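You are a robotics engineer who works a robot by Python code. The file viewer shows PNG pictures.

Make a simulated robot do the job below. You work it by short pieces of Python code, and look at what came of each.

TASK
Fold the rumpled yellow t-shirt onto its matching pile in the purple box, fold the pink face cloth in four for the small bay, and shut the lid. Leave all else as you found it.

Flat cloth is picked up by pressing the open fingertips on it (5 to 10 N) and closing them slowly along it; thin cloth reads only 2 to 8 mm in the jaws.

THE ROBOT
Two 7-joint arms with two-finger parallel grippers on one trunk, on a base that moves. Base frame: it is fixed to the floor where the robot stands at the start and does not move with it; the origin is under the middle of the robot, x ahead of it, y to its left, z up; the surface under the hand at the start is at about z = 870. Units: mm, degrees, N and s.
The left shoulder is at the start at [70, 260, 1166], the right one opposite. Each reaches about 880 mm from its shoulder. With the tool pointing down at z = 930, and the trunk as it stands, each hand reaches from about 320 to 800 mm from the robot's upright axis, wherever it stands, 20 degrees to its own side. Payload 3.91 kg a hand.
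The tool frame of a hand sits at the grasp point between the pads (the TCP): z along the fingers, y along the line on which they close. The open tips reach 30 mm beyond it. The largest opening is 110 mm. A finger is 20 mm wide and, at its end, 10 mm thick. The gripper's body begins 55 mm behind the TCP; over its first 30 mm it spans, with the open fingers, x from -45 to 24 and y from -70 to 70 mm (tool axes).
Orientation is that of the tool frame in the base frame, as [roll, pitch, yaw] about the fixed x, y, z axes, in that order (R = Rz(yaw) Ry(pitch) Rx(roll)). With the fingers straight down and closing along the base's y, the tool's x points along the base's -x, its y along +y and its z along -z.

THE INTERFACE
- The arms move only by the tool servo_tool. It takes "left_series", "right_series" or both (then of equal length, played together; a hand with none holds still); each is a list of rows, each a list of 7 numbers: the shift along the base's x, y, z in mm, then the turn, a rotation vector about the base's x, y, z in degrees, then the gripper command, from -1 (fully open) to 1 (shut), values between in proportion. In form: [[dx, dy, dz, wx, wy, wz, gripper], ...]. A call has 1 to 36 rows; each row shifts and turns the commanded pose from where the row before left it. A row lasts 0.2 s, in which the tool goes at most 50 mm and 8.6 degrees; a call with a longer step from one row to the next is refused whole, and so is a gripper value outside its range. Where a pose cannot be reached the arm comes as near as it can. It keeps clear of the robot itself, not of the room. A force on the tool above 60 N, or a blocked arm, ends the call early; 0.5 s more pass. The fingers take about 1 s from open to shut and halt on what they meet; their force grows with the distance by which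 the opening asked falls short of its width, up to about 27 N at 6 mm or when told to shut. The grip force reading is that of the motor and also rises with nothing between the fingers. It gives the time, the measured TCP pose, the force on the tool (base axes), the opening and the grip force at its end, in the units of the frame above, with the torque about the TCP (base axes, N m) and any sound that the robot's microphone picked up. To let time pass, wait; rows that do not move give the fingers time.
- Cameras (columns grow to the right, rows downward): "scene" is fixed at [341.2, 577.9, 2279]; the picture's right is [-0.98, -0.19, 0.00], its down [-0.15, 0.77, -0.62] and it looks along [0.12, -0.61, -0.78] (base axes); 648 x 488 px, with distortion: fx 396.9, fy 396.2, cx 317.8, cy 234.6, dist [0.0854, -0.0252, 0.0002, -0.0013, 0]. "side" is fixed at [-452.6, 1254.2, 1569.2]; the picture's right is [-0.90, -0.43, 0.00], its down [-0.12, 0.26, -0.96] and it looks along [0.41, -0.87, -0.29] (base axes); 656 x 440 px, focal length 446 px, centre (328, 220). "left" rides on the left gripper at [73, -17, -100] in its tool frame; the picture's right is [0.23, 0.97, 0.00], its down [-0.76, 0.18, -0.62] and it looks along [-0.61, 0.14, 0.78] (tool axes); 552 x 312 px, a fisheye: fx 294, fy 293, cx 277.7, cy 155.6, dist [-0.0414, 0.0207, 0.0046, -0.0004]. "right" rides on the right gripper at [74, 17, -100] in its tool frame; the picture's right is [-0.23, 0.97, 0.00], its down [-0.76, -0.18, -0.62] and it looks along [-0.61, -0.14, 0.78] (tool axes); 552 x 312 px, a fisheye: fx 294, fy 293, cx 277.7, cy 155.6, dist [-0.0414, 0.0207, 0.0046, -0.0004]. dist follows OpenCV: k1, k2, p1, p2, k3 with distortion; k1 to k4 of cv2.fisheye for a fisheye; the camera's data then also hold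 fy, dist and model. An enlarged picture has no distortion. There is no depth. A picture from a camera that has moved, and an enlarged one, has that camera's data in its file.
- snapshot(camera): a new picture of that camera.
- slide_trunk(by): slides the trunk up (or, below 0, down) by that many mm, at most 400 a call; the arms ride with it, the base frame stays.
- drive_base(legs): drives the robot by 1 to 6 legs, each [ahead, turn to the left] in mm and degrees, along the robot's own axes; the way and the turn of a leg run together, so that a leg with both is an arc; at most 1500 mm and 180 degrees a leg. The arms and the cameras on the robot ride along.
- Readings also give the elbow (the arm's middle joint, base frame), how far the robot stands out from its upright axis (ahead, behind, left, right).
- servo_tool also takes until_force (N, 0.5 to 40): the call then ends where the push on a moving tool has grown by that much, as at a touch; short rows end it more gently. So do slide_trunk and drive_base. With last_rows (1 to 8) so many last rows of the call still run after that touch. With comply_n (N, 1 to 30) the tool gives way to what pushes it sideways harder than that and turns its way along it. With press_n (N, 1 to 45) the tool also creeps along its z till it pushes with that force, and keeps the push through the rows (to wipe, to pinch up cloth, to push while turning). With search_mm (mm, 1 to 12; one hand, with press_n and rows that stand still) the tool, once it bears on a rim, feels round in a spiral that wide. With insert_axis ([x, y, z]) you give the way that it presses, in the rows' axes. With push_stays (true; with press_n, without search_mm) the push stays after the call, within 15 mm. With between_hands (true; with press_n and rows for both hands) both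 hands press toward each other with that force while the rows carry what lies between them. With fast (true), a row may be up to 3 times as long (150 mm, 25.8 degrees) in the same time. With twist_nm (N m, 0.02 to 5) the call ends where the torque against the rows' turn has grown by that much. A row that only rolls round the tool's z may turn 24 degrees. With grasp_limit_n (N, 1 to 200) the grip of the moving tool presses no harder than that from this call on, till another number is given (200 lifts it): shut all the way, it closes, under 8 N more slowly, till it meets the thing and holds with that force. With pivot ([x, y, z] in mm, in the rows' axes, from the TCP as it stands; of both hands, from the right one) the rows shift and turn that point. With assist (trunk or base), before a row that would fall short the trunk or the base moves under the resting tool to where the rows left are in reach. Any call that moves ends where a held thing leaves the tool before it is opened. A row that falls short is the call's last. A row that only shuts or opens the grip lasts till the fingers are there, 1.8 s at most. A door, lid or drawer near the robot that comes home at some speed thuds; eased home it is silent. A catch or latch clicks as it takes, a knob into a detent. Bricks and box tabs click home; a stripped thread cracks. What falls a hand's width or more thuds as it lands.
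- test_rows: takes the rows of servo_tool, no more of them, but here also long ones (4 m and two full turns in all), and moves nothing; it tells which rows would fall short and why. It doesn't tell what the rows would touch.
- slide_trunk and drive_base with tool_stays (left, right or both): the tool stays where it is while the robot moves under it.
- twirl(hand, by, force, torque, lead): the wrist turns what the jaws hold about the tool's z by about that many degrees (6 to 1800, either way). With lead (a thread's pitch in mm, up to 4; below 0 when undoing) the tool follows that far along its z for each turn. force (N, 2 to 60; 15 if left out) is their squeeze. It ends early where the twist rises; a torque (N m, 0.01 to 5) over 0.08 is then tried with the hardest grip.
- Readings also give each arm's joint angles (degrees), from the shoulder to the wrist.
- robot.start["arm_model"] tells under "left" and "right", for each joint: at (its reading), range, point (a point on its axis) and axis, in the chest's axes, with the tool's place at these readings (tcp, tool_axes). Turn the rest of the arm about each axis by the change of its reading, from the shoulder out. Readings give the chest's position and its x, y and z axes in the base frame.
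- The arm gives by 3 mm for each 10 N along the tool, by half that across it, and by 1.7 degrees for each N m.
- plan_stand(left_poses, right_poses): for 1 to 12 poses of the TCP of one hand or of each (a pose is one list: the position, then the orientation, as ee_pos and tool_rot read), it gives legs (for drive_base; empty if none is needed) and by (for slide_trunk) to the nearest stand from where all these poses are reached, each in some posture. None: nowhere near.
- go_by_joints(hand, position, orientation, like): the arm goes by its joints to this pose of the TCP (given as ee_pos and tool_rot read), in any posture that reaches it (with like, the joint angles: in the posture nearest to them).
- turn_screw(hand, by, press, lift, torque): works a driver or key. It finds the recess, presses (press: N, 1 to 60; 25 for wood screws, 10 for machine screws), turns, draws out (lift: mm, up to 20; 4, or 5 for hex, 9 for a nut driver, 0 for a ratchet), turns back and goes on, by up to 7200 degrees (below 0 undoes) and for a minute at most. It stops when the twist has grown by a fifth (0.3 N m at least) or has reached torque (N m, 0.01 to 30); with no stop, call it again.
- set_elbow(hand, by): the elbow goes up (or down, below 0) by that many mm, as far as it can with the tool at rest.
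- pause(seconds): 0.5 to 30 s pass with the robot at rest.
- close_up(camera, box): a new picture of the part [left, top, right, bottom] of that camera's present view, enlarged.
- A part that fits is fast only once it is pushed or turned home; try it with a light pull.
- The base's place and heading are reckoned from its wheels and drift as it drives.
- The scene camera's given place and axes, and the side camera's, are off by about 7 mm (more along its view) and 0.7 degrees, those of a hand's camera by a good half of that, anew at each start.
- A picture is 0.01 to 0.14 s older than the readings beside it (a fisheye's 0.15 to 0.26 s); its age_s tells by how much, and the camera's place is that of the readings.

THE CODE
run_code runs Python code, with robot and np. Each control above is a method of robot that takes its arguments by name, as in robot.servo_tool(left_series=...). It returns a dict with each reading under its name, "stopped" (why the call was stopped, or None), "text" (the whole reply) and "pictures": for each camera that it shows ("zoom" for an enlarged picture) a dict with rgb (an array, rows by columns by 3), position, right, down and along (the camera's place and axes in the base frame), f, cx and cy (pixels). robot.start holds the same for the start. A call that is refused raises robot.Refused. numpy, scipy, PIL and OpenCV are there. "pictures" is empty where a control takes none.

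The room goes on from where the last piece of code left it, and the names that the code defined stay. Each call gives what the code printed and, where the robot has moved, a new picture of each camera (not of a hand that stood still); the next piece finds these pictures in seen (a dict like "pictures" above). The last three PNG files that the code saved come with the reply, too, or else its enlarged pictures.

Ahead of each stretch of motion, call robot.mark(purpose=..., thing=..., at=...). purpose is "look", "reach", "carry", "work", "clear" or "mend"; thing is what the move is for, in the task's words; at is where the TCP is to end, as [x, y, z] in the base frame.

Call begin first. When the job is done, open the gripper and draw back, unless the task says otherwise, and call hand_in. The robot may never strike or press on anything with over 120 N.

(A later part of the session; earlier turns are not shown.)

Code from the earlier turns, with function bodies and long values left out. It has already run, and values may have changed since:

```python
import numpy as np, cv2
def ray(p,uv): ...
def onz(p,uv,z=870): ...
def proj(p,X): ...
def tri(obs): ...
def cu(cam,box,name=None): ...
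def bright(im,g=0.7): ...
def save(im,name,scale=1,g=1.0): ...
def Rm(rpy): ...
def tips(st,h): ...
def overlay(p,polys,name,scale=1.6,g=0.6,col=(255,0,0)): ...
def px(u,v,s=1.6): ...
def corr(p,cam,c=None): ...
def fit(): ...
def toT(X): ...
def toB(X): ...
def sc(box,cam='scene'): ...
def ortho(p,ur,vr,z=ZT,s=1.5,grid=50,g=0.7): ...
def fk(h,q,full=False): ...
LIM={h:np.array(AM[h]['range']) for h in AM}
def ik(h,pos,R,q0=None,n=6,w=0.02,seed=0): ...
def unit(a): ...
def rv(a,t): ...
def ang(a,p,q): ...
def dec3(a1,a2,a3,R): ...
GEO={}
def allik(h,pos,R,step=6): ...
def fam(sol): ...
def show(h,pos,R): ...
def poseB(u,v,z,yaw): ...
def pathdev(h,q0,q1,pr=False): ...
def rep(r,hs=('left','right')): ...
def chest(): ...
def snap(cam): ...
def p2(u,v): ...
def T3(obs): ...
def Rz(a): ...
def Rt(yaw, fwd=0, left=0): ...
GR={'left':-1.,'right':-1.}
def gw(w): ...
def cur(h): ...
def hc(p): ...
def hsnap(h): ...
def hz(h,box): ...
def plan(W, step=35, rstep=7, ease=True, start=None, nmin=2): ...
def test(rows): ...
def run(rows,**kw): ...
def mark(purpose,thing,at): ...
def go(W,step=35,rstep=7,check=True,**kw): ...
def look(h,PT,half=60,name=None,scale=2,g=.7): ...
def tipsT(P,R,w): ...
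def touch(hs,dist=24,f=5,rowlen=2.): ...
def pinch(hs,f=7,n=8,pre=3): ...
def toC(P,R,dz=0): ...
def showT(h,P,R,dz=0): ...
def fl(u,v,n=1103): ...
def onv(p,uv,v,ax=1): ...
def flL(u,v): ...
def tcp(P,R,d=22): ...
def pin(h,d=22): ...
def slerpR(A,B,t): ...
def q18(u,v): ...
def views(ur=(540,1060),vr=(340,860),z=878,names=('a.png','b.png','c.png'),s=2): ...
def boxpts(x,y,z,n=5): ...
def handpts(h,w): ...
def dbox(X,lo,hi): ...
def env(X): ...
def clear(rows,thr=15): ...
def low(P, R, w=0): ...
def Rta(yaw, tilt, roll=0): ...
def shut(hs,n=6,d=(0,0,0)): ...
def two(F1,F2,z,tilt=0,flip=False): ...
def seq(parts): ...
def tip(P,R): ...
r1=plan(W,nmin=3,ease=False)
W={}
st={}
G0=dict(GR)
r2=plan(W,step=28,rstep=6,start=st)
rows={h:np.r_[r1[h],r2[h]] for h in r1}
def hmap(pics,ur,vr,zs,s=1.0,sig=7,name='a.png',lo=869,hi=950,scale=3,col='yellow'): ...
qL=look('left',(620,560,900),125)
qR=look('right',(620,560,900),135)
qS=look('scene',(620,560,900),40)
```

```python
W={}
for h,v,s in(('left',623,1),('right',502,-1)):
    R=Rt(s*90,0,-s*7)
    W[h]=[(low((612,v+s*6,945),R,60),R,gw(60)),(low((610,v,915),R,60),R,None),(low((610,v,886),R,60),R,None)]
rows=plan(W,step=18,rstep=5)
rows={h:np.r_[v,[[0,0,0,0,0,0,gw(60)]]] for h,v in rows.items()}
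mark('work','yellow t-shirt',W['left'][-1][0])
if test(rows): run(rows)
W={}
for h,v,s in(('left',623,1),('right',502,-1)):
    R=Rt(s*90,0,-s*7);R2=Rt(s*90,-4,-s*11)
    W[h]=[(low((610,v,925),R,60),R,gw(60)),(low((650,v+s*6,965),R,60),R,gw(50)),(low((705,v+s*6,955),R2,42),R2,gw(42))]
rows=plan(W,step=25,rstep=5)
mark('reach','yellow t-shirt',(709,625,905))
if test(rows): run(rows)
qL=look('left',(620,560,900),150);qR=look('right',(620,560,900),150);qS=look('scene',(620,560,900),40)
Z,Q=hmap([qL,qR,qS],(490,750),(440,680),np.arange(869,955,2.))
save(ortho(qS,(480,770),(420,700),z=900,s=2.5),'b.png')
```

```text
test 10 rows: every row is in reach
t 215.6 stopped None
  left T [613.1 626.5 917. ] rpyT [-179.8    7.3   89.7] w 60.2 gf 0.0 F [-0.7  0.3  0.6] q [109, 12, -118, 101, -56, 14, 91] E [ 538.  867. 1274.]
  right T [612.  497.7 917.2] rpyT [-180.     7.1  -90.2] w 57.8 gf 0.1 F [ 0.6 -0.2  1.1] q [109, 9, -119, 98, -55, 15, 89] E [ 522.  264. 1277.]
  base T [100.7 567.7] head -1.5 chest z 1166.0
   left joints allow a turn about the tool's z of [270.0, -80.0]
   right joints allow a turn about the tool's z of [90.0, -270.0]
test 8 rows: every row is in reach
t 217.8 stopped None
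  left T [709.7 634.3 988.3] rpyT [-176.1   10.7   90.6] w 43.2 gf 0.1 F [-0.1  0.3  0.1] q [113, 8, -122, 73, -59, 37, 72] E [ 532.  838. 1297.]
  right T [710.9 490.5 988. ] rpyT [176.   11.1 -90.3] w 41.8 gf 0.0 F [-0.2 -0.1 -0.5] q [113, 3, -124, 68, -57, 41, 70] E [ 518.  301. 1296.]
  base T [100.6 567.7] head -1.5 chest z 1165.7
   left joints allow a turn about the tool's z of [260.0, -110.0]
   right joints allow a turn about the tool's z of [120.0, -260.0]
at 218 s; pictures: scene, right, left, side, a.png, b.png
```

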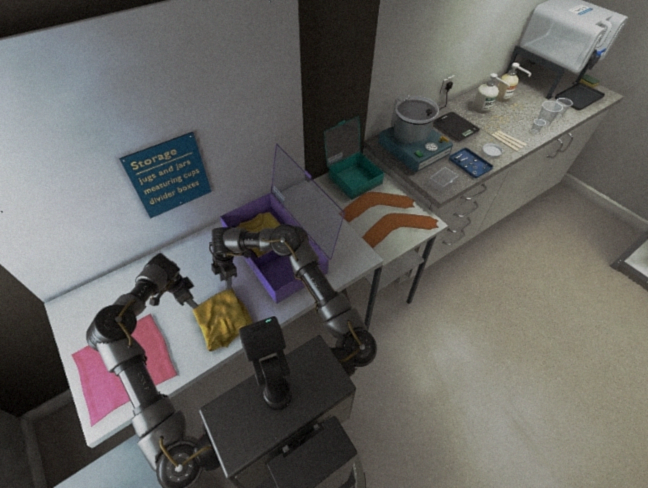

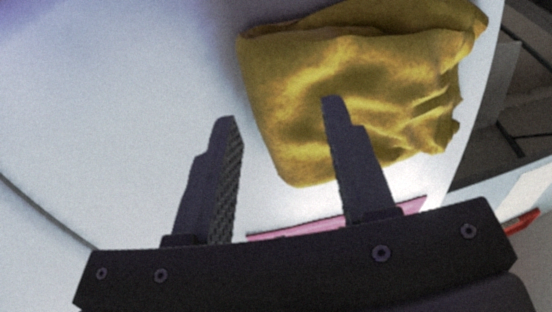

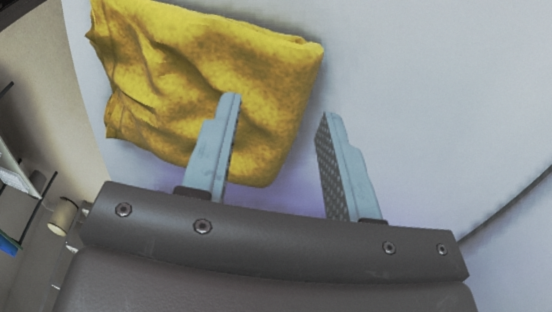

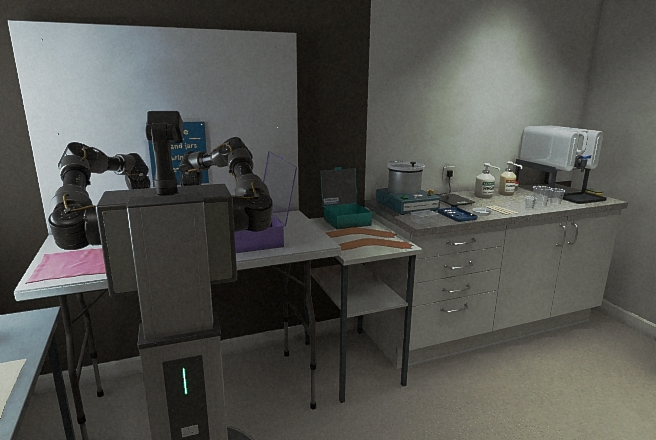

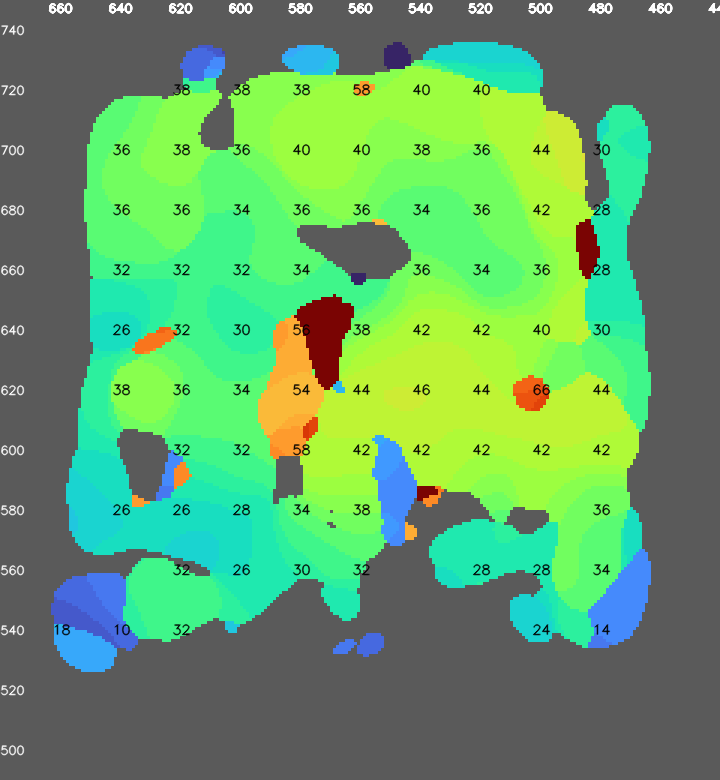

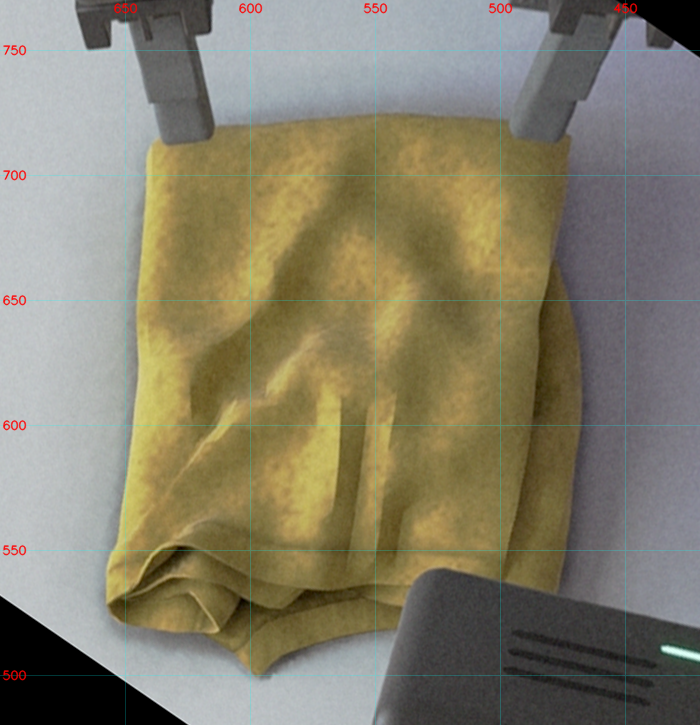

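```python
from scipy.spatial import cKDTree
HP={h:np.vstack(list(handpts(h,22).values())) for h in('left','right')}
def hclear(h,P,R):
    X=P+HP[h]@R.T; d={e:v.min() for e,v in env(X).items()}; k=min(d,key=d.get); return d[k],k,X
res=[]
for fw in(20,30,35):
  for z in(930,940):
    for vr in(178,186,194,202):
      for vl in(278,286,294):
        best=None
        for lr in(4,0,-4,-8,-12):
            Rr_=Rt(-90,fw,lr);a,ka,Xa=hclear('right',tip((803,vr,z),Rr_),Rr_)
            for ll in(-10,-15,-20,-25,-30):
                Rl_=Rt(90,fw,ll);b,kb,Xb=hclear('left',tip((803,vl,z),Rl_),Rl_)
                g=cKDTree(Xa).query(Xb)[0].min()
                m=min(a,b,g-4)
                if best is None or m>best[0]: best=(round(m,1),fw,z,vr,vl,lr,ll,round(a),ka,round(b),kb,round(g))
        res.append(best)
for r in res:
    if r[0]>8: print(r)
```

```text
(np.float64(9.1), 20, 930, 178, 286, -12, -30, 11, 'lid', 9, 'left', 14)
(np.float64(9.1), 20, 930, 186, 286, -8, -30, 9, 'lid', 9, 'left', 15)
(np.float64(8.8), 20, 930, 186, 294, -8, -25, 9, 'lid', 9, 'left', 13)
(np.float64(9.8), 20, 940, 178, 286, -12, -30, 14, 'lid', 14, 'left', 14)
(np.float64(11.4), 20, 940, 186, 286, -8, -30, 12, 'lid', 14, 'left', 15)
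(np.float64(9.1), 20, 940, 186, 294, -8, -25, 12, 'lid', 14, 'left', 13)
(np.float64(9.9), 20, 940, 194, 286, -4, -30, 10, 'lid', 14, 'left', 17)
(np.float64(9.9), 20, 940, 194, 294, -4, -25, 10, 'lid', 14, 'left', 14)
(np.float64(8.3), 20, 940, 202, 286, 0, -30, 8, 'lid', 14, 'left', 17)
(np.float64(8.3), 20, 940, 202, 294, 0, -25, 8, 'lid', 14, 'left', 14)
at 218 s; pictures: none, as the robot has not moved
```

```python
def boxedges(xr,yr,zr):
    P=[]
    for z in zr: P.append(np.array([[xr[0],yr[0],z],[xr[1],yr[0],z],[xr[1],yr[1],z],[xr[0],yr[1],z]]))
    for x in xr: P.append(np.array([[x,yr[0],zr[0]],[x,yr[1],zr[0]],[x,yr[1],zr[1]],[x,yr[0],zr[1]]]))
    return P
def handpoly(h):
    p,R=cur(h);cy=-17 if h=='left' else 17
    B=boxedges((62,100),(cy-20,cy+20),(-130,-90))+boxedges((-45,24),(-70,70),(-85,-55))+boxedges((-65,-30),(-25,25),(-135,-85))
    return [toB(p+b@R.T) for b in B]
q=look('scene',(710,560,1070),62)
overlay(q,handpoly('left')+handpoly('right'),'a.png',1.8,.6)
q=look('side',(710,420,1060),45)
overlay(q,handpoly('right'),'b.png',1.6,.6)
res=[]
for fw in(20,30):
  for z in(955,970):
    for vr,vl in((178,294),(184,288),(190,288),(196,282)):
        best=None
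        for lr in(4,0,-4,-8,-12):
            Rr_=Rt(-90,fw,lr);a,ka,Xa=hclear('right',tip((810,vr,z),Rr_),Rr_)
            for ll in(-10,-15,-20,-25,-30,-35):
                Rl_=Rt(90,fw,ll);b,kb,Xb=hclear('left',tip((810,vl,z),Rl_),Rl_)
                g=cKDTree(Xa).query(Xb)[0].min()
                m=min(a,b,g-4)
                if best is None or m>best[0]: best=(round(float(m),1),fw,z,vr,vl,lr,ll,round(a),ka,round(b),kb,round(g))
        print(best)
```

```text
(17.5, 20, 955, 178, 294, -12, -30, 17, 'lid', 22, 'left', 21)
(16.3, 20, 955, 184, 288, -12, -35, 23, 'lid', 17, 'left', 20)
(17.2, 20, 955, 190, 288, -8, -35, 19, 'lid', 17, 'left', 24)
(15.4, 20, 955, 196, 282, -4, -35, 15, 'lid', 20, 'left', 22)
(21.1, 20, 970, 178, 294, -12, -35, 21, 'lid', 31, 'left', 32)
(17.1, 20, 970, 184, 288, -8, -35, 17, 'lid', 32, 'left', 30)
(19.7, 20, 970, 190, 288, -8, -35, 23, 'lid', 32, 'left', 24)
(17.9, 20, 970, 196, 282, -4, -35, 19, 'lid', 32, 'div', 22)
(10.0, 30, 955, 178, 294, -12, -30, 13, 'lid', 10, 'left', 21)
(9.0, 30, 955, 184, 288, -8, -30, 9, 'lid', 15, 'left', 18)
(9.0, 30, 955, 190, 288, -8, -30, 15, 'lid', 15, 'left', 13)
(11.4, 30, 955, 196, 282, -4, -35, 11, 'lid', 14, 'left', 20)
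(16.2, 30, 970, 178, 294, -12, -30, 16, 'lid', 22, 'left', 21)
(15.3, 30, 970, 184, 288, -12, -35, 22, 'lid', 19, 'left', 19)
(18.0, 30, 970, 190, 288, -8, -35, 18, 'lid', 19, 'left', 22)
(15.1, 30, 970, 196, 282, -4, -35, 15, 'lid', 23, 'left', 20)
at 218 s; pictures: a.png, b.png
```

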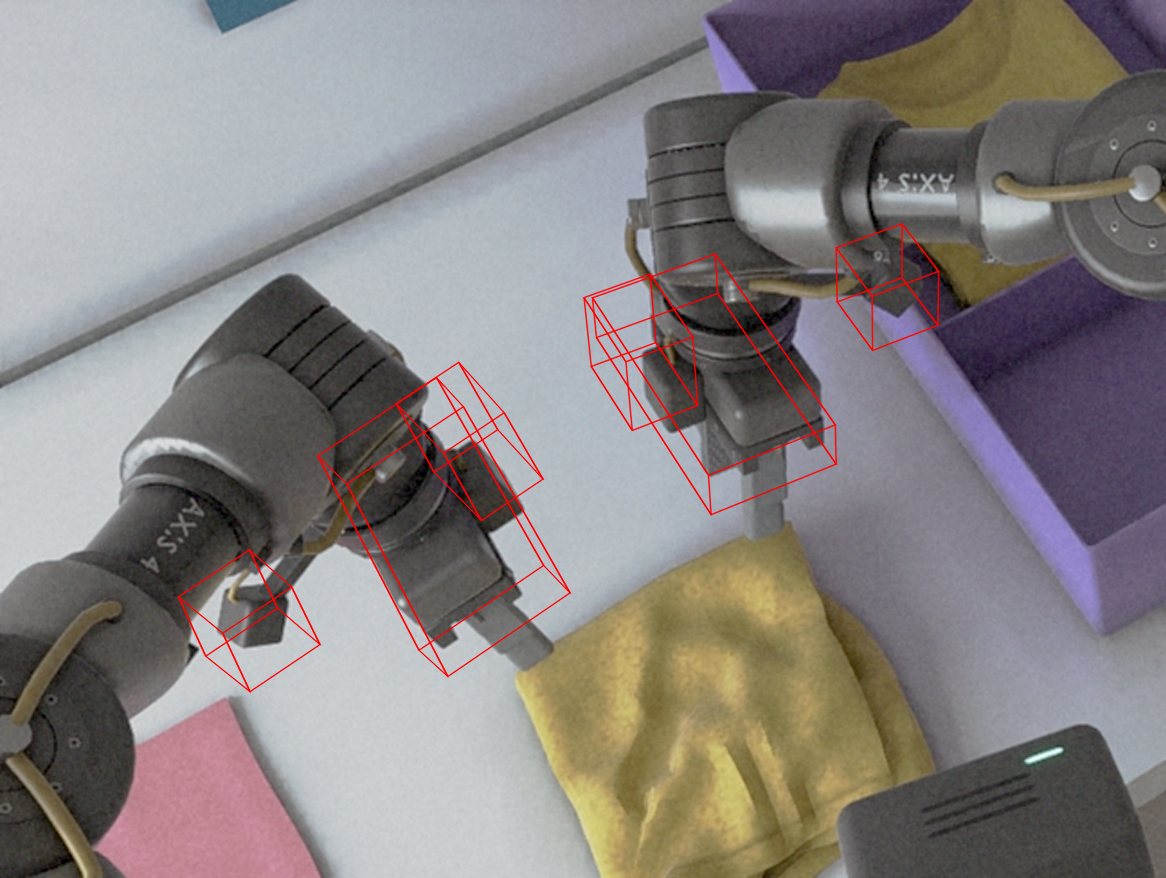

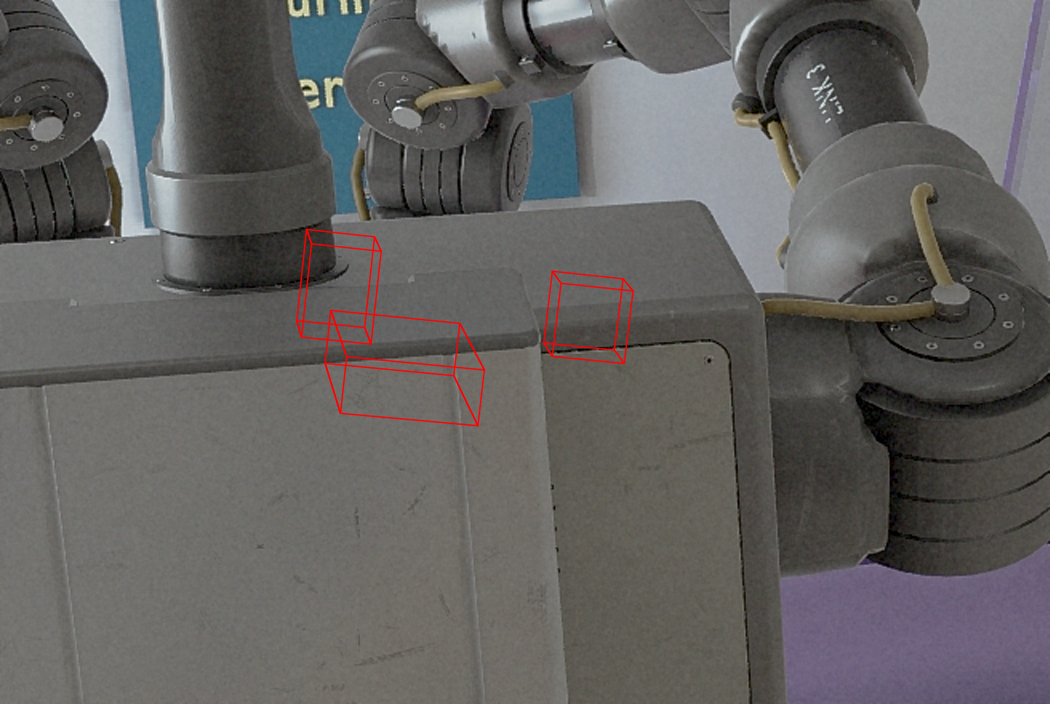

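```python
def simarm(h,P,R,base,cz,sws=(115,135,155)):
    C=Rm([0,0,base[2]]);c=np.array([base[0],base[1],cz])
    sol=allik(h,C.T@(np.array(P,float)-c),C.T@R,step=4)
    sol=sol[sol[:,1]<90] if len(sol) else sol
    if not len(sol): return 'NO'
    S=c+C@GEO[h]['P'][1];Wr=np.array(P)+R@GEO[h]['wt'];t=f'd{np.linalg.norm(Wr-S):.0f}'
    for sw in sws:
        k=np.abs((sol[:,8]-sw+180)%360-180);s=sol[k<4]
        if not len(s): t+=f' |{sw} -';continue
        s=s[s[:,7].argmax()];E=c+C@s[9:12]
        X=np.r_[np.linspace(S,E,12),np.linspace(E,Wr,12)]
        d=env(X)
        t+=f' |{sw} mg{s[7]:.0f} q6 {s[5]:.0f} q7 {s[6]:.0f} E{E.round().astype(int).tolist()} lid{d["lid"].min()-60:.0f}'
    return t
def arcend(b,L,turn):
    a=np.radians(turn);ch=L*np.sinc(a/2/np.pi);d=np.radians(b[2])+a/2
    return (b[0]+ch*np.cos(d),b[1]+ch*np.sin(d),b[2]+turn)
b0=(98,567.7,-1.5)
for L,turn,cz in((230,-20,1166),(230,-20,1246),(245,-12,1246)):
    b=arcend(b0,L,turn);print(np.round(b),cz)
    for u,z,fw in((985,1180,22),(985,1100,22),(900,1030,24),(812,945,24)):
        for h,v,R in(('left',290,Rt(90,fw,-28)),('right',184,Rt(-90,fw,-9))):
            print('  ',h,u,z,simarm(h,tip((u,v,z),R),R,b,cz))
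```

```text
[322. 522. -22.] 1166
   left 985 1180 d581 |115 mg7 q6 5 q7 79 E[802, 626, 1338] lid308 |135 mg21 q6 19 q7 87 E[776, 613, 1372] lid308 |155 mg22 q6 28 q7 97 E[752, 595, 1392] lid308
   right 985 1180 NO
   left 985 1100 d559 |115 mg16 q6 1 q7 86 E[820, 633, 1305] lid286 |135 mg28 q6 10 q7 93 E[799, 618, 1338] lid286 |155 mg21 q6 19 q7 105 E[768, 590, 1368] lid286
   right 985 1100 d627 |115 - |135 - |155 -
   left 900 1030 d483 |115 mg17 q6 -13 q7 108 E[828, 636, 1285] lid268 |135 mg28 q6 -8 q7 114 E[802, 616, 1331] lid268 |155 mg20 q6 -3 q7 123 E[759, 580, 1373] lid268
   right 900 1030 d524 |115 mg3 q6 -4 q7 48 E[605, 79, 1289] lid6 |135 mg19 q6 7 q7 54 E[602, 117, 1336] lid62 |155 mg18 q6 14 q7 62 E[602, 158, 1363] lid96
   left 812 945 d428 |115 mg14 q6 -28 q7 127 E[826, 596, 1241] lid248 |135 mg21 q6 -24 q7 132 E[799, 570, 1292] lid248 |155 mg12 q6 -21 q7 140 E[749, 529, 1338] lid248
   right 812 945 d433 |115 mg3 q6 -15 q7 66 E[586, 27, 1244] lid-57 |135 mg20 q6 -10 q7 72 E[593, 71, 1308] lid9 |155 mg17 q6 -7 q7 77 E[599, 120, 1345] lid56
[322. 522. -22.] 1246
   left 985 1180 d559 |115 mg16 q6 1 q7 86 E[820, 633, 1385] lid308 |135 mg28 q6 10 q7 93 E[799, 618, 1418] lid308 |155 mg21 q6 19 q7 105 E[768, 590, 1448] lid308
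   right 985 1180 d627 |115 - |135 - |155 -
   left 985 1100 d549 |115 mg22 q6 -6 q7 87 E[835, 632, 1339] lid286 |135 mg28 q6 2 q7 95 E[817, 614, 1375] lid286 |155 mg19 q6 10 q7 107 E[787, 581, 1408] lid286
   right 985 1100 d615 |115 - |135 mg4 q6 -2 q7 20 E[653, 178, 1336] lid109 |155 mg13 q6 15 q7 27 E[653, 201, 1351] lid125
   left 900 1030 d483 |115 mg22 q6 -22 q7 106 E[839, 625, 1312] lid268 |135 mg26 q6 -16 q7 113 E[818, 600, 1357] lid268 |155 mg18 q6 -12 q7 123 E[780, 558, 1399] lid268
   right 900 1030 d521 |115 mg7 q6 -13 q7 48 E[618, 72, 1313] lid23 |135 mg21 q6 -2 q7 55 E[622, 109, 1363] lid71 |155 mg17 q6 5 q7 63 E[626, 148, 1391] lid97
   left 812 945 d443 |115 mg19 q6 -37 q7 122 E[829, 584, 1257] lid248 |135 mg19 q6 -33 q7 128 E[808, 552, 1305] lid248 |155 mg9 q6 -30 q7 137 E[765, 507, 1348] lid248
   right 812 945 d445 |115 mg9 q6 -24 q7 65 E[599, 33, 1271] lid-34 |135 mg25 q6 -19 q7 71 E[617, 77, 1329] lid24 |155 mg12 q6 -15 q7 77 E[630, 126, 1363] lid65
[340. 536. -14.] 1246
   left 985 1180 d591 |115 mg13 q6 -2 q7 76 E[798, 625, 1367] lid308 |135 mg15 q6 10 q7 83 E[781, 615, 1393] lid308 |155 mg11 q6 22 q7 95 E[757, 593, 1417] lid308
   right 985 1180 d574 |115 - |135 mg8 q6 14 q7 37 E[661, 149, 1425] lid135 |155 mg19 q6 25 q7 44 E[659, 179, 1446] lid158
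   left 985 1100 d581 |115 mg19 q6 -7 q7 77 E[813, 629, 1318] lid286 |135 mg15 q6 5 q7 88 E[795, 611, 1355] lid286 |155 mg10 q6 15 q7 101 E[770, 585, 1382] lid286
   right 985 1100 d560 |115 mg2 q6 -5 q7 37 E[677, 108, 1350] lid73 |135 mg15 q6 9 q7 44 E[676, 140, 1389] lid115 |155 mg15 q6 18 q7 51 E[676, 174, 1412] lid125
   left 900 1030 d517 |115 mg19 q6 -21 q7 99 E[818, 633, 1296] lid268 |135 mg14 q6 -12 q7 109 E[795, 606, 1348] lid268 |155 mg7 q6 -6 q7 120 E[758, 569, 1384] lid268
   right 900 1030 d466 |115 mg7 q6 -13 q7 59 E[648, 50, 1332] lid27 |135 mg24 q6 -6 q7 66 E[654, 94, 1389] lid74 |155 mg10 q6 -2 q7 72 E[661, 142, 1421] lid99
   left 812 945 d477 |115 mg15 q6 -35 q7 113 E[809, 604, 1240] lid248 |135 mg8 q6 -29 q7 123 E[785, 569, 1298] lid248 |155 -
   right 812 945 d392 |115 mg5 q6 -27 q7 73 E[633, 17, 1274] lid-40 |135 mg22 q6 -24 q7 79 E[656, 65, 1337] lid20 |155 mg8 q6 -23 q7 84 E[673, 117, 1373] lid62
at 218 s; pictures: none, as the robot has not moved
```

```python
def swiv(h,P,rpy,E,base,cz):
    C=Rm([0,0,base[2]]);c=np.array([base[0],base[1],cz]);S=c+C@GEO[h]['P'][1];Wr=np.array(P)+Rm(rpy)@GEO[h]['wt']
    w1=unit(Wr-S);dn=unit(np.array([0,0,-1.])+w1*w1[2]);return round(float(np.degrees(ang(w1,dn,np.array(E)-S))*(1 if h=='left' else -1))),round(float(np.linalg.norm(Wr-S)))
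b1=(100.6,567.7,-1.5);b2=(239.2,560.4,-1.7)
print(swiv('right',(710.9,490.5,988),(176,11.1,-90.3),(518,301,1296),b1,1166),swiv('right',(612,497.7,917.2),(180,7.1,-90.2),(522,264,1277),b1,1166),
 swiv('right',(535.4,503,924.9),(-144.9,7.5,-87.5),(515,346,1297),b1,1166),swiv('right',(814.7,503.7,1051.8),(179.9,5,-90.3),(641,304,1335),b2,1166),swiv('right',(914.1,503.7,918.6),(-171.5,5.9,-89.4),(675,345,1209),b2,1166))
print(swiv('left',(709.7,634.3,988.3),(-176.1,10.7,90.6),(532,838,1297),b1,1166),swiv('left',(534.6,641.1,924.5),(144.6,7.5,87.2),(524,771,1307),b1,1166))
print(GEO['right']['P'],GEO['right']['wt'],LIM['right'].T)
for L,turn,cz in((240,-17,1330),(240,-17,1400)):
    b=arcend(b0,L,turn);print(np.round(b),cz)
    for u,z,fw in((985,1180,22),(985,1100,22),(900,1030,24),(812,945,24)):
        for h,v,R in(('left',290,Rt(90,fw,-28)),('right',184,Rt(-90,fw,-9))):
            print('  ',h,u,z,simarm(h,tip((u,v,z),R),R,b,cz,(120,135,150)))
```

```text
(143, 580) (132, 483) (143, 327) (138, 552) (139, 617)
(139, 567) (148, 308)
[[  69.8 -187.7    0.1]
 [  69.8 -260.     0.1]
 [ 135.1 -322.3   68.9]
 [ 310.4 -447.1  226.5]
 [ 499.  -308.5  222.4]
 [ 533.3 -340.6  160.8]
 [ 533.3 -340.5  105.8]] [   0.    0. -190.] [[ -66.  -23. -147.    2.  -84. -115. -172.]
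 [ 170.  147.  147.  144.   84.  115.  172.]]
[333. 526. -18.] 1330
   left 985 1180 d557 |120 mg25 q6 -3 q7 88 E[827, 626, 1429] lid308 |135 mg23 q6 3 q7 94 E[813, 612, 1454] lid308 |150 mg20 q6 8 q7 102 E[796, 594, 1475] lid308
   right 985 1180 d589 |120 mg4 q6 -4 q7 30 E[664, 137, 1426] lid149 |135 mg10 q6 6 q7 34 E[664, 153, 1444] lid166 |150 mg20 q6 17 q7 41 E[664, 179, 1463] lid168
   left 985 1100 d558 |120 mg26 q6 -11 q7 84 E[838, 623, 1369] lid286 |135 mg22 q6 -3 q7 93 E[824, 602, 1403] lid286 |150 mg19 q6 1 q7 101 E[810, 583, 1423] lid286
   right 985 1100 d588 |120 mg9 q6 -10 q7 30 E[673, 132, 1373] lid104 |135 mg17 q6 2 q7 36 E[676, 153, 1399] lid121 |150 mg22 q6 10 q7 42 E[678, 172, 1413] lid125
   left 900 1030 d506 |120 mg25 q6 -28 q7 99 E[836, 614, 1333] lid268 |135 mg20 q6 -22 q7 108 E[821, 586, 1375] lid268 |150 mg13 q6 -18 q7 117 E[797, 552, 1407] lid268
   right 900 1030 d506 |120 mg15 q6 -19 q7 53 E[647, 71, 1358] lid51 |135 mg26 q6 -12 q7 59 E[657, 103, 1398] lid80 |150 mg16 q6 -7 q7 65 E[665, 134, 1421] lid96
   left 812 945 d483 |120 mg18 q6 -41 q7 111 E[814, 573, 1282] lid248 |135 mg13 q6 -38 q7 118 E[802, 547, 1312] lid248 |150 mg5 q6 -34 q7 128 E[775, 510, 1345] lid248
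   right 812 945 d448 |120 mg18 q6 -33 q7 64 E[630, 44, 1307] lid-6 |135 mg24 q6 -30 q7 69 E[648, 71, 1339] lid24 |150 mg14 q6 -27 q7 74 E[663, 105, 1365] lid53
[333. 526. -18.] 1400
   left 985 1180 d558 |120 mg27 q6 -10 q7 84 E[837, 624, 1446] lid308 |135 mg23 q6 -2 q7 93 E[823, 604, 1479] lid308 |150 mg19 q6 2 q7 101 E[809, 584, 1500] lid308
   right 985 1180 d587 |120 mg8 q6 -10 q7 30 E[672, 132, 1450] lid164 |135 mg16 q6 2 q7 36 E[674, 153, 1476] lid168 |150 mg22 q6 11 q7 42 E[676, 173, 1490] lid168
   left 985 1100 d569 |120 mg25 q6 -14 q7 79 E[836, 613, 1390] lid286 |135 mg21 q6 -7 q7 89 E[826, 591, 1421] lid286 |150 mg17 q6 -2 q7 97 E[814, 571, 1440] lid286
   right 985 1100 d595 |120 mg14 q6 -15 q7 26 E[678, 139, 1394] lid116 |135 mg21 q6 -4 q7 33 E[683, 158, 1417] lid125 |150 mg21 q6 5 q7 40 E[687, 176, 1431] lid125
   left 900 1030 d527 |120 mg23 q6 -31 q7 91 E[829, 605, 1349] lid268 |135 mg18 q6 -26 q7 101 E[819, 575, 1386] lid268 |150 mg11 q6 -22 q7 112 E[799, 541, 1415] lid268
   right 900 1030 d524 |120 mg23 q6 -22 q7 49 E[655, 85, 1381] lid67 |135 mg27 q6 -19 q7 53 E[662, 99, 1399] lid79 |150 mg16 q6 -12 q7 61 E[675, 135, 1429] lid98
   left 812 945 d517 |120 mg16 q6 -43 q7 99 E[798, 569, 1294] lid248 |135 mg10 q6 -39 q7 110 E[785, 534, 1328] lid248 |150 mg4 q6 -36 q7 119 E[768, 507, 1348] lid248
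   right 812 945 d482 |120 mg25 q6 -38 q7 54 E[626, 54, 1315] lid4 |135 mg24 q6 -34 q7 60 E[647, 78, 1343] lid30 |150 mg11 q6 -30 q7 69 E[670, 119, 1373] lid63
at 218 s; pictures: none, as the robot has not moved
```

```python
A=Rt(90,-4,-24);B=Rt(-90,-3,-3);w=42
W={'left':[(low((710,612,918),A,w),A,gw(w)),(low((710,611,883),A,w),A,None)],'right':[(low((714,503,922),B,w),B,gw(w)),(low((714,504,883),B,w),B,None)]}
rows=plan(W,step=15,rstep=5)
ok=test(rows)
ok=ok and test(plan({'left':[(low((710,611,870),A,w),A,None)],'right':[(low((714,504,870),B,w),B,None)]}))
if ok:
    run(rows)
    pinch(['left','right'],f=6,n=6,pre=5)
    for h in('left','right'):
        p,R=cur(h);print(h,p+R[:,2]*30)
    look('left',(700,611,890),85,'a.png',1.6)
    look('right',(700,504,890),85,'b.png',1.6)
    look('scene',(640,560,900),38,'c.png',1.6)
```

```text
test 7 rows: every row is in reach
test 5 rows: every row is in reach
t 219.7 stopped None
  left T [714.2 623.1 916.7] rpyT [-175.8   24.1   90.8] w 43.2 gf 0.0 F [-0.5  0.2  0.2] q [101, 15, -116, 75, -48, 30, 71] E [ 547.  885. 1225.]
  right T [717.1 505.6 914.9] rpyT [177.2  -3.  -90.2] w 41.8 gf 0.0 F [ 0.4 -0.7  0.5] q [104, -10, -130, 54, -67, 37, 64] E [ 525.  387. 1238.]
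  base T [100.6 567.7] head -1.5 chest z 1166.3
   left joints allow a turn about the tool's z of [260.0, -120.0]
   right joints allow a turn about the tool's z of [120.0, -250.0]
t 233.8 stopped None
  left T [712.8 618.7 909.5] rpyT [-175.9   24.2   90.6] w 8.6 gf 13.3 F [0.6 0.8 6.1] q [100, 14, -116, 74, -48, 29, 70] E [ 548.  881. 1219.]
  right T [716.1 505.1 908.9] rpyT [177.2  -3.1 -90.1] w 8.9 gf 26.6 F [-0.8 -0.9  6. ] q [104, -11, -130, 54, -66, 36, 64] E [ 526.  387. 1234.]
  base T [100.7 567.7] head -1.5 chest z 1166.3
   left_mean force [0.55, 0.35, 5.59]
   right_mean force [-0.4, -0.05, 5.52]
   left joints allow a turn about the tool's z of [260.0, -120.0]
   right joints allow a turn about the tool's z of [120.0, -250.0]
left [708.3 606.4 882.2]
right [712.1 503.5 879. ]
at 234 s; pictures: scene, right, left, side, a.png, b.png, c.png
```

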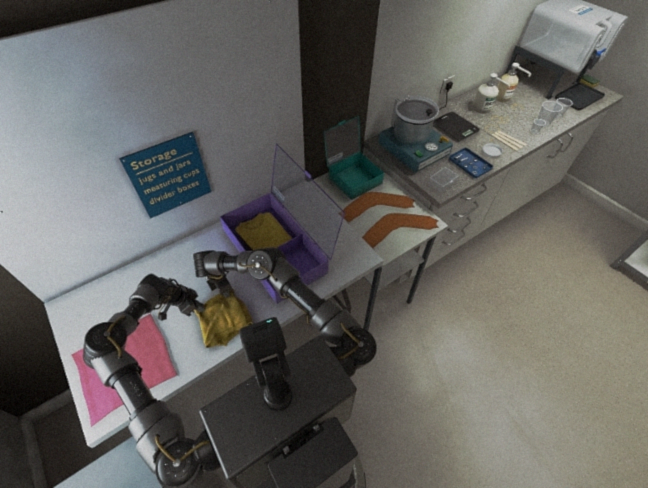

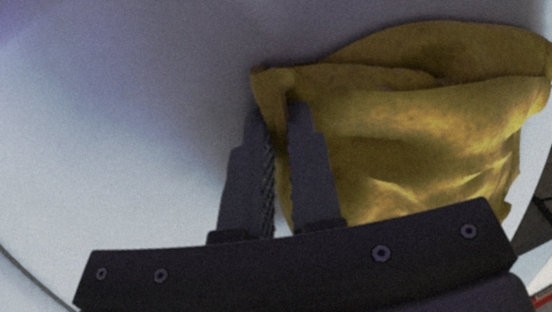

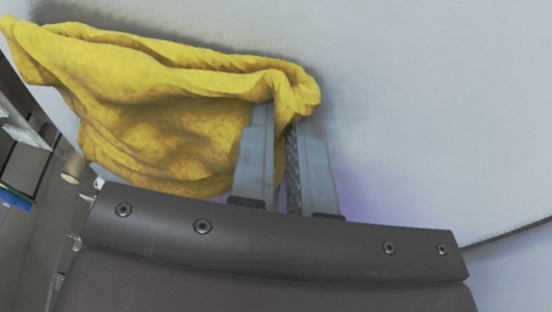

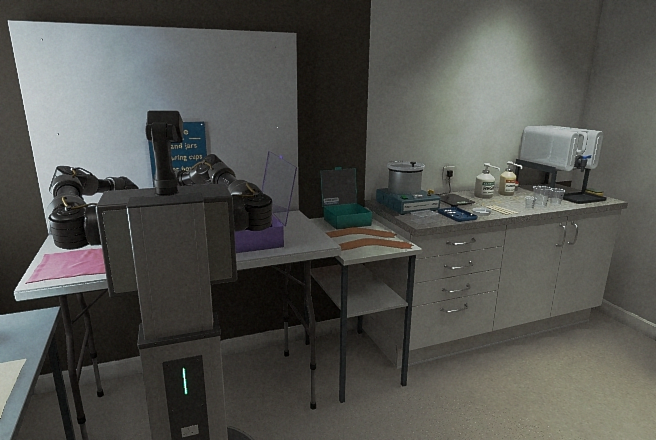

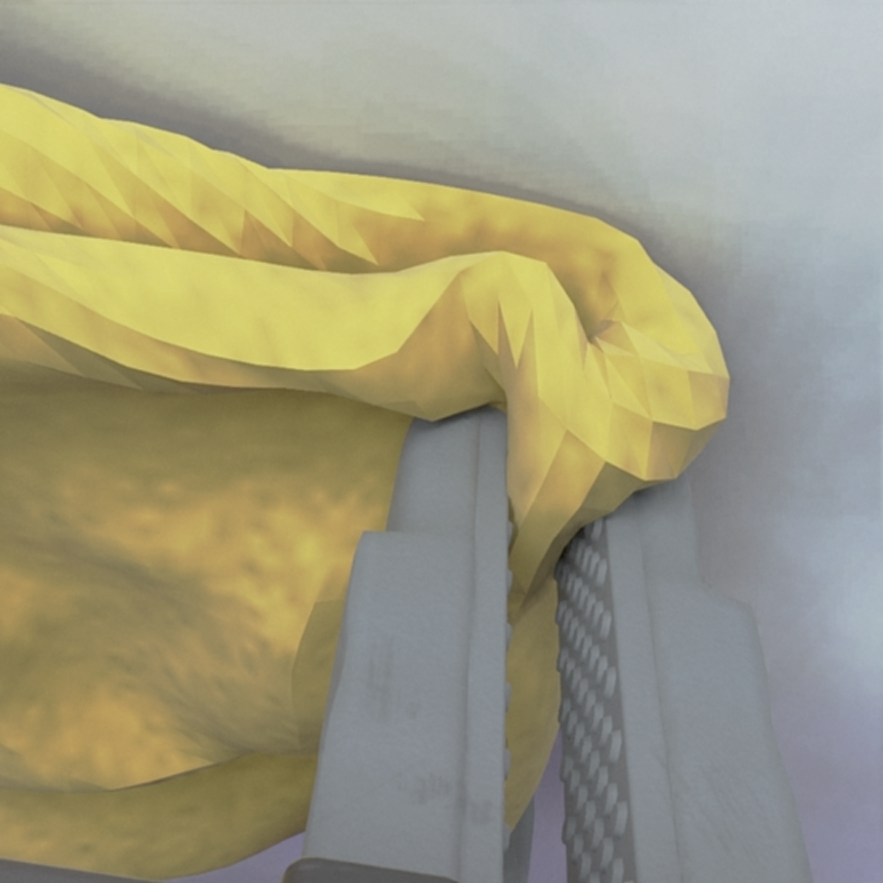

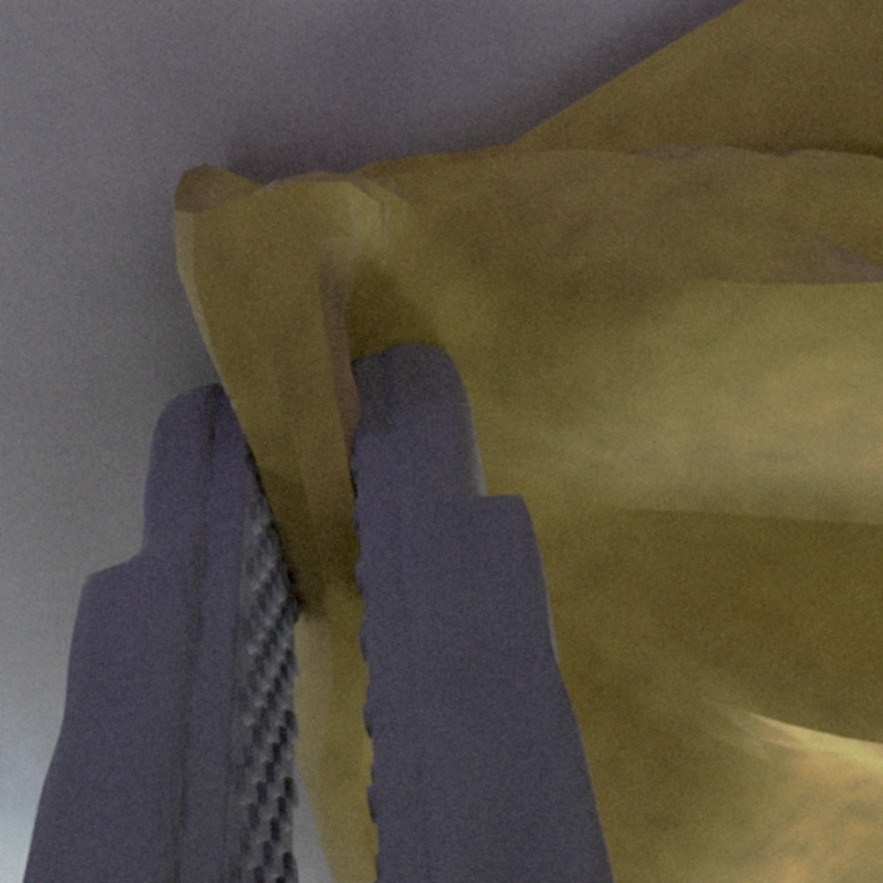

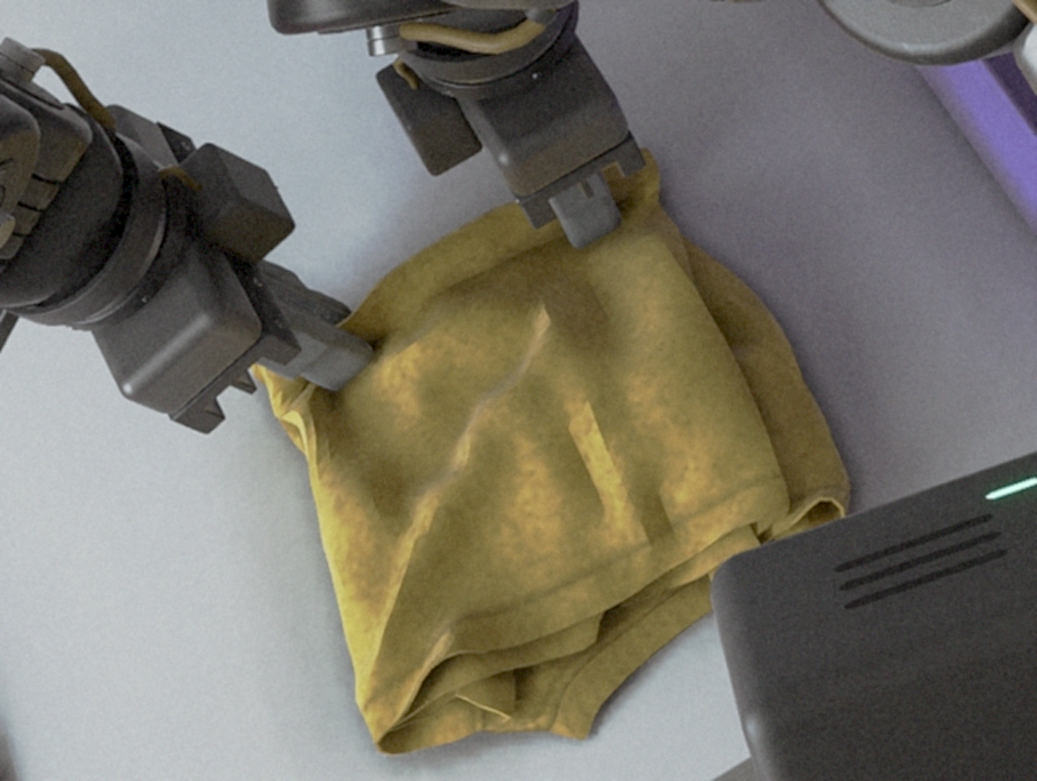

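```python
pts=[(707,905,-3),(695,965,2),(680,1030,10)]
W={'left':[(tip((u-2,608,z+1),Rt(90,t,-24)),Rt(90,t,-24),1) for u,z,t in pts],'right':[(tip((u+2,503,z-1),Rt(-90,t,-3)),Rt(-90,t,-3),1) for u,z,t in pts]}
rows=plan(W,step=18,rstep=4)
mark('carry','yellow t-shirt',(800,300,970))
if test(rows):
    r=run(rows)
    if not r['stopped']: rep(robot.slide_trunk(by=165))
    look('left',(680,590,1100),140,'a.png',1.6)
    look('right',(680,520,1100),140,'b.png',1.6)
    look('scene',(680,560,1100),45,'c.png',1.6)
```

```text
test 11 rows: every row is in reach
t 236.7 stopped None
  left T [ 676.9  620.  1054. ] rpyT [169.9  23.8  88.2] w 7.4 gf 10.9 F [-0.5 -1.2 -0.7] q [116, 22, -107, 97, -54, 17, 84] E [ 509.  933. 1313.]
  right T [ 680.5  504.7 1054.5] rpyT [-170.4   -3.   -90.2] w 8.6 gf 26.9 F [ 0.4  0.7 -0.6] q [122, 0, -115, 80, -71, 25, 78] E [ 491.  326. 1352.]
  base T [100.7 567.7] head -1.5 chest z 1165.3
   left joints allow a turn about the tool's z of [270.0, -90.0]
   right joints allow a turn about the tool's z of [100.0, -270.0]
t 239.5 stopped None
  left T [ 676.9  619.8 1218.4] rpyT [169.9  23.8  88.2] w 7.4 gf 10.4 F [-0.4  0.  -0.1] q [116, 22, -108, 98, -53, 17, 85] E [ 508.  932. 1480.]
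  right T [ 680.6  505.1 1219.3] rpyT [-170.4   -3.   -90.2] w 8.6 gf 27.2 F [ 0.2  0.1 -0.6] q [122, 0, -116, 81, -71, 25, 78] E [ 492.  326. 1517.]
  base T [100.7 567.7] head -1.5 chest z 1330.7
at 240 s; pictures: scene, right, left, side, a.png, b.png, c.png
```

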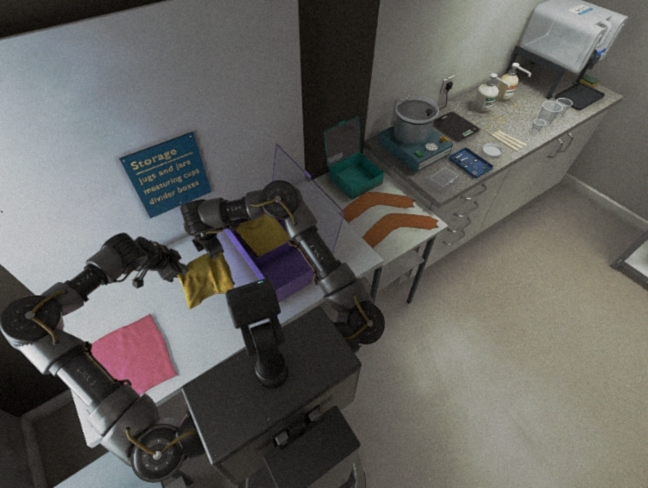

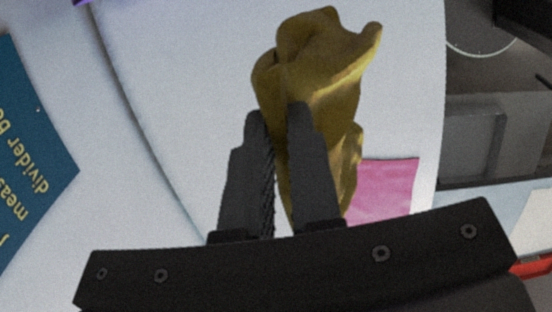

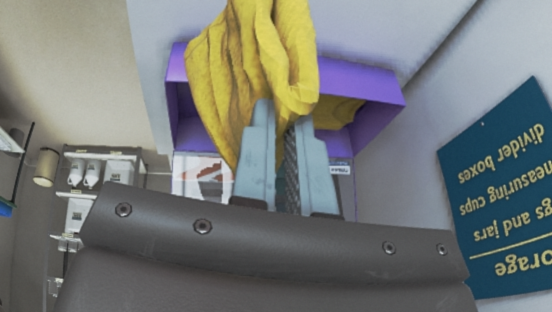

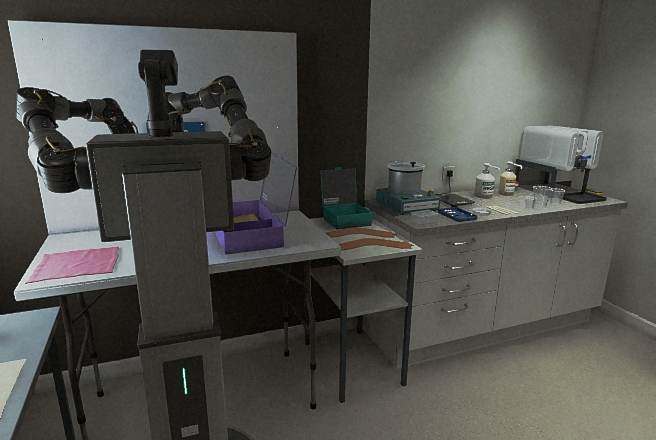

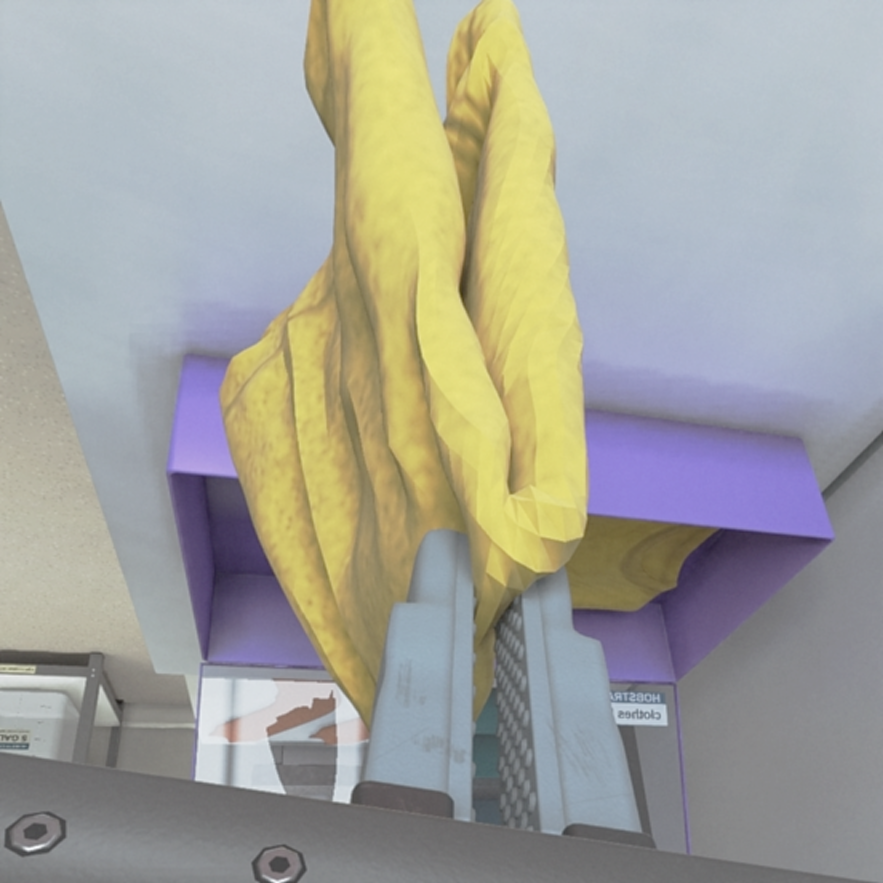

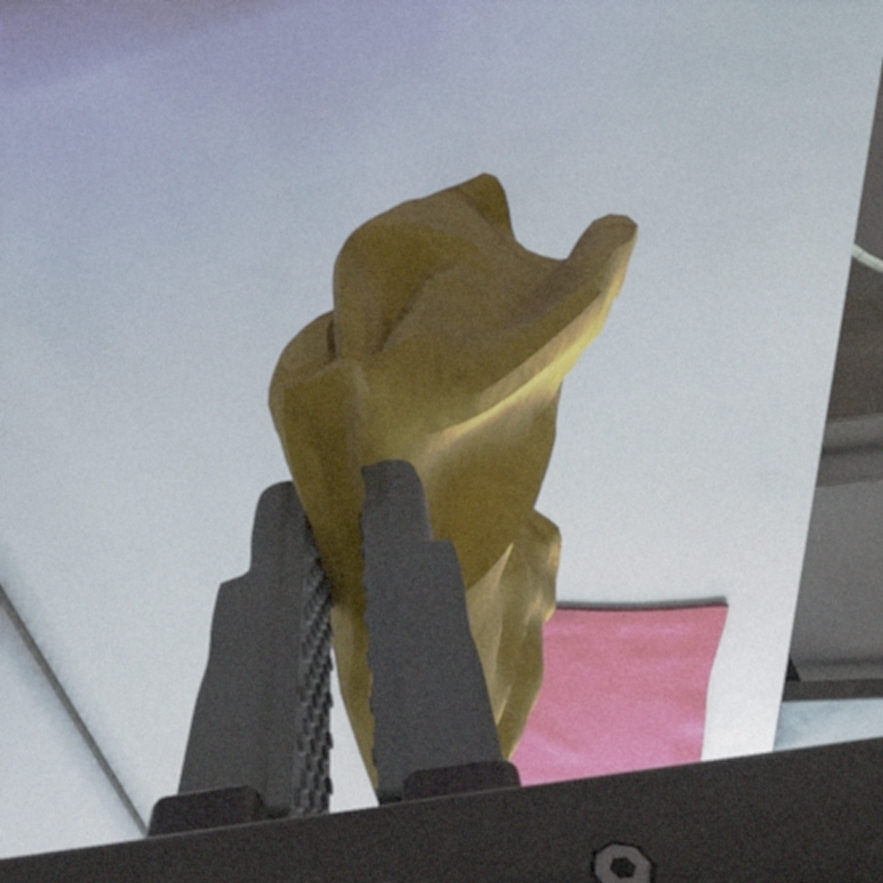

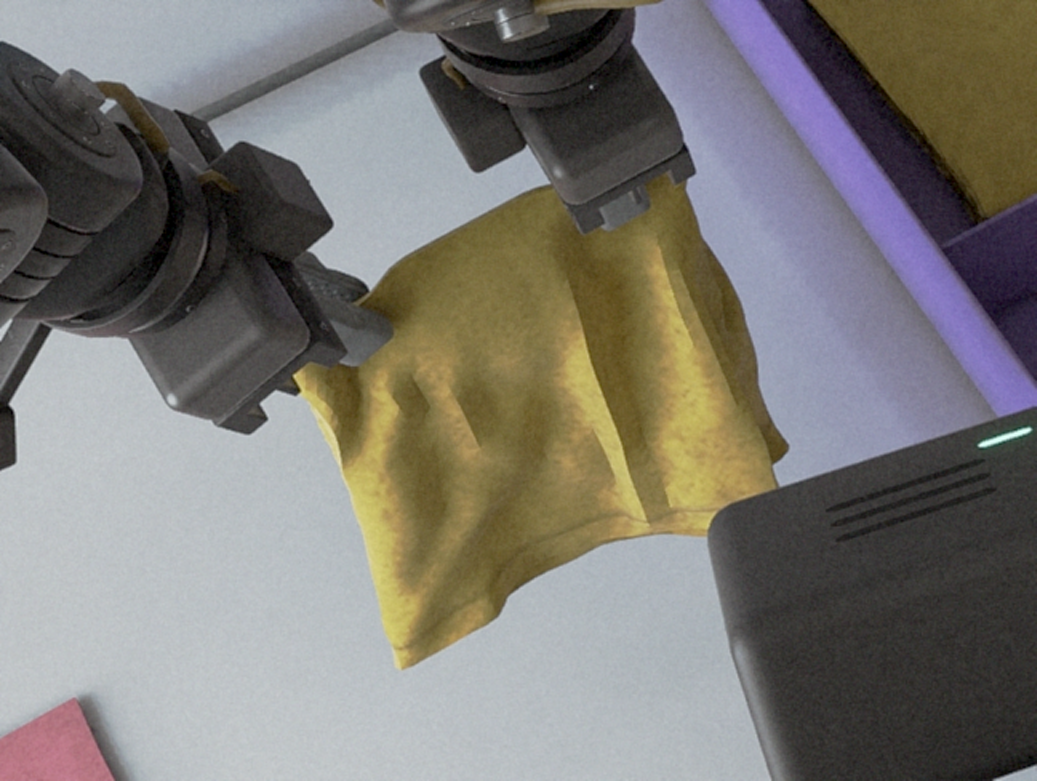

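```python
qL=look('left',(680,590,1100),140);qR=look('right',(680,520,1100),140);qS=look('scene',(680,560,1100),45)
print('hemR',T3([(qR,px(622,220)),(qL,px(230,362))]))
print('shR',T3([(qR,px(486,176)),(qS,px(787,450))]))
print('hemL',T3([(qR,px(538,510)),(qS,px(400,668))]))
for h in('left','right'):
    p,R=cur(h);print(h,p+R[:,2]*30)
def vview(p,v,ur,zr,s=2.5):
    us=np.arange(ur[0],ur[1],1/s);zs=np.arange(zr[1],zr[0],-1/s);U,Z=np.meshgrid(us,zs)
    uv=proj(p,toB(np.stack([U.ravel(),np.full(U.size,v),Z.ravel()],1))).reshape(*U.shape,2).astype(np.float32)
    im=cv2.remap(bright(p['rgb'],.7),uv[...,0],uv[...,1],cv2.INTER_CUBIC)
    for u in range(int(np.ceil(ur[0]/50))*50,int(ur[1]),50):
        x=int((u-ur[0])*s);cv2.line(im,(x,0),(x,im.shape[0]),(0,255,255),1);cv2.putText(im,str(u),(x-12,12),0,.4,(255,0,0),1,cv2.LINE_AA)
    for z in range(int(np.ceil(zr[0]/50))*50,int(zr[1]),50):
        y=int((zr[1]-z)*s);cv2.line(im,(0,y),(im.shape[1],y),(0,255,255),1);cv2.putText(im,str(z),(2,y+4),0,.4,(255,0,0),1,cv2.LINE_AA)
    return im
save(vview(hsnap('left'),640,(560,780),(950,1240)),'a.png');save(vview(hsnap('right'),478,(560,780),(950,1240)),'b.png')
```

```text
hemR (array([ 609.6,  493.5, 1023.4]), [1.0, 1.0])
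shR (array([ 652.9,  472.3, 1012. ]), [0.2, 0.2])
hemL (array([653. , 639.9, 986.5]), [14.6, 14.6])
left [ 679.3  607.7 1191.4]
right [ 683.1  503.5 1189.8]
at 240 s; pictures: a.png, b.png
```

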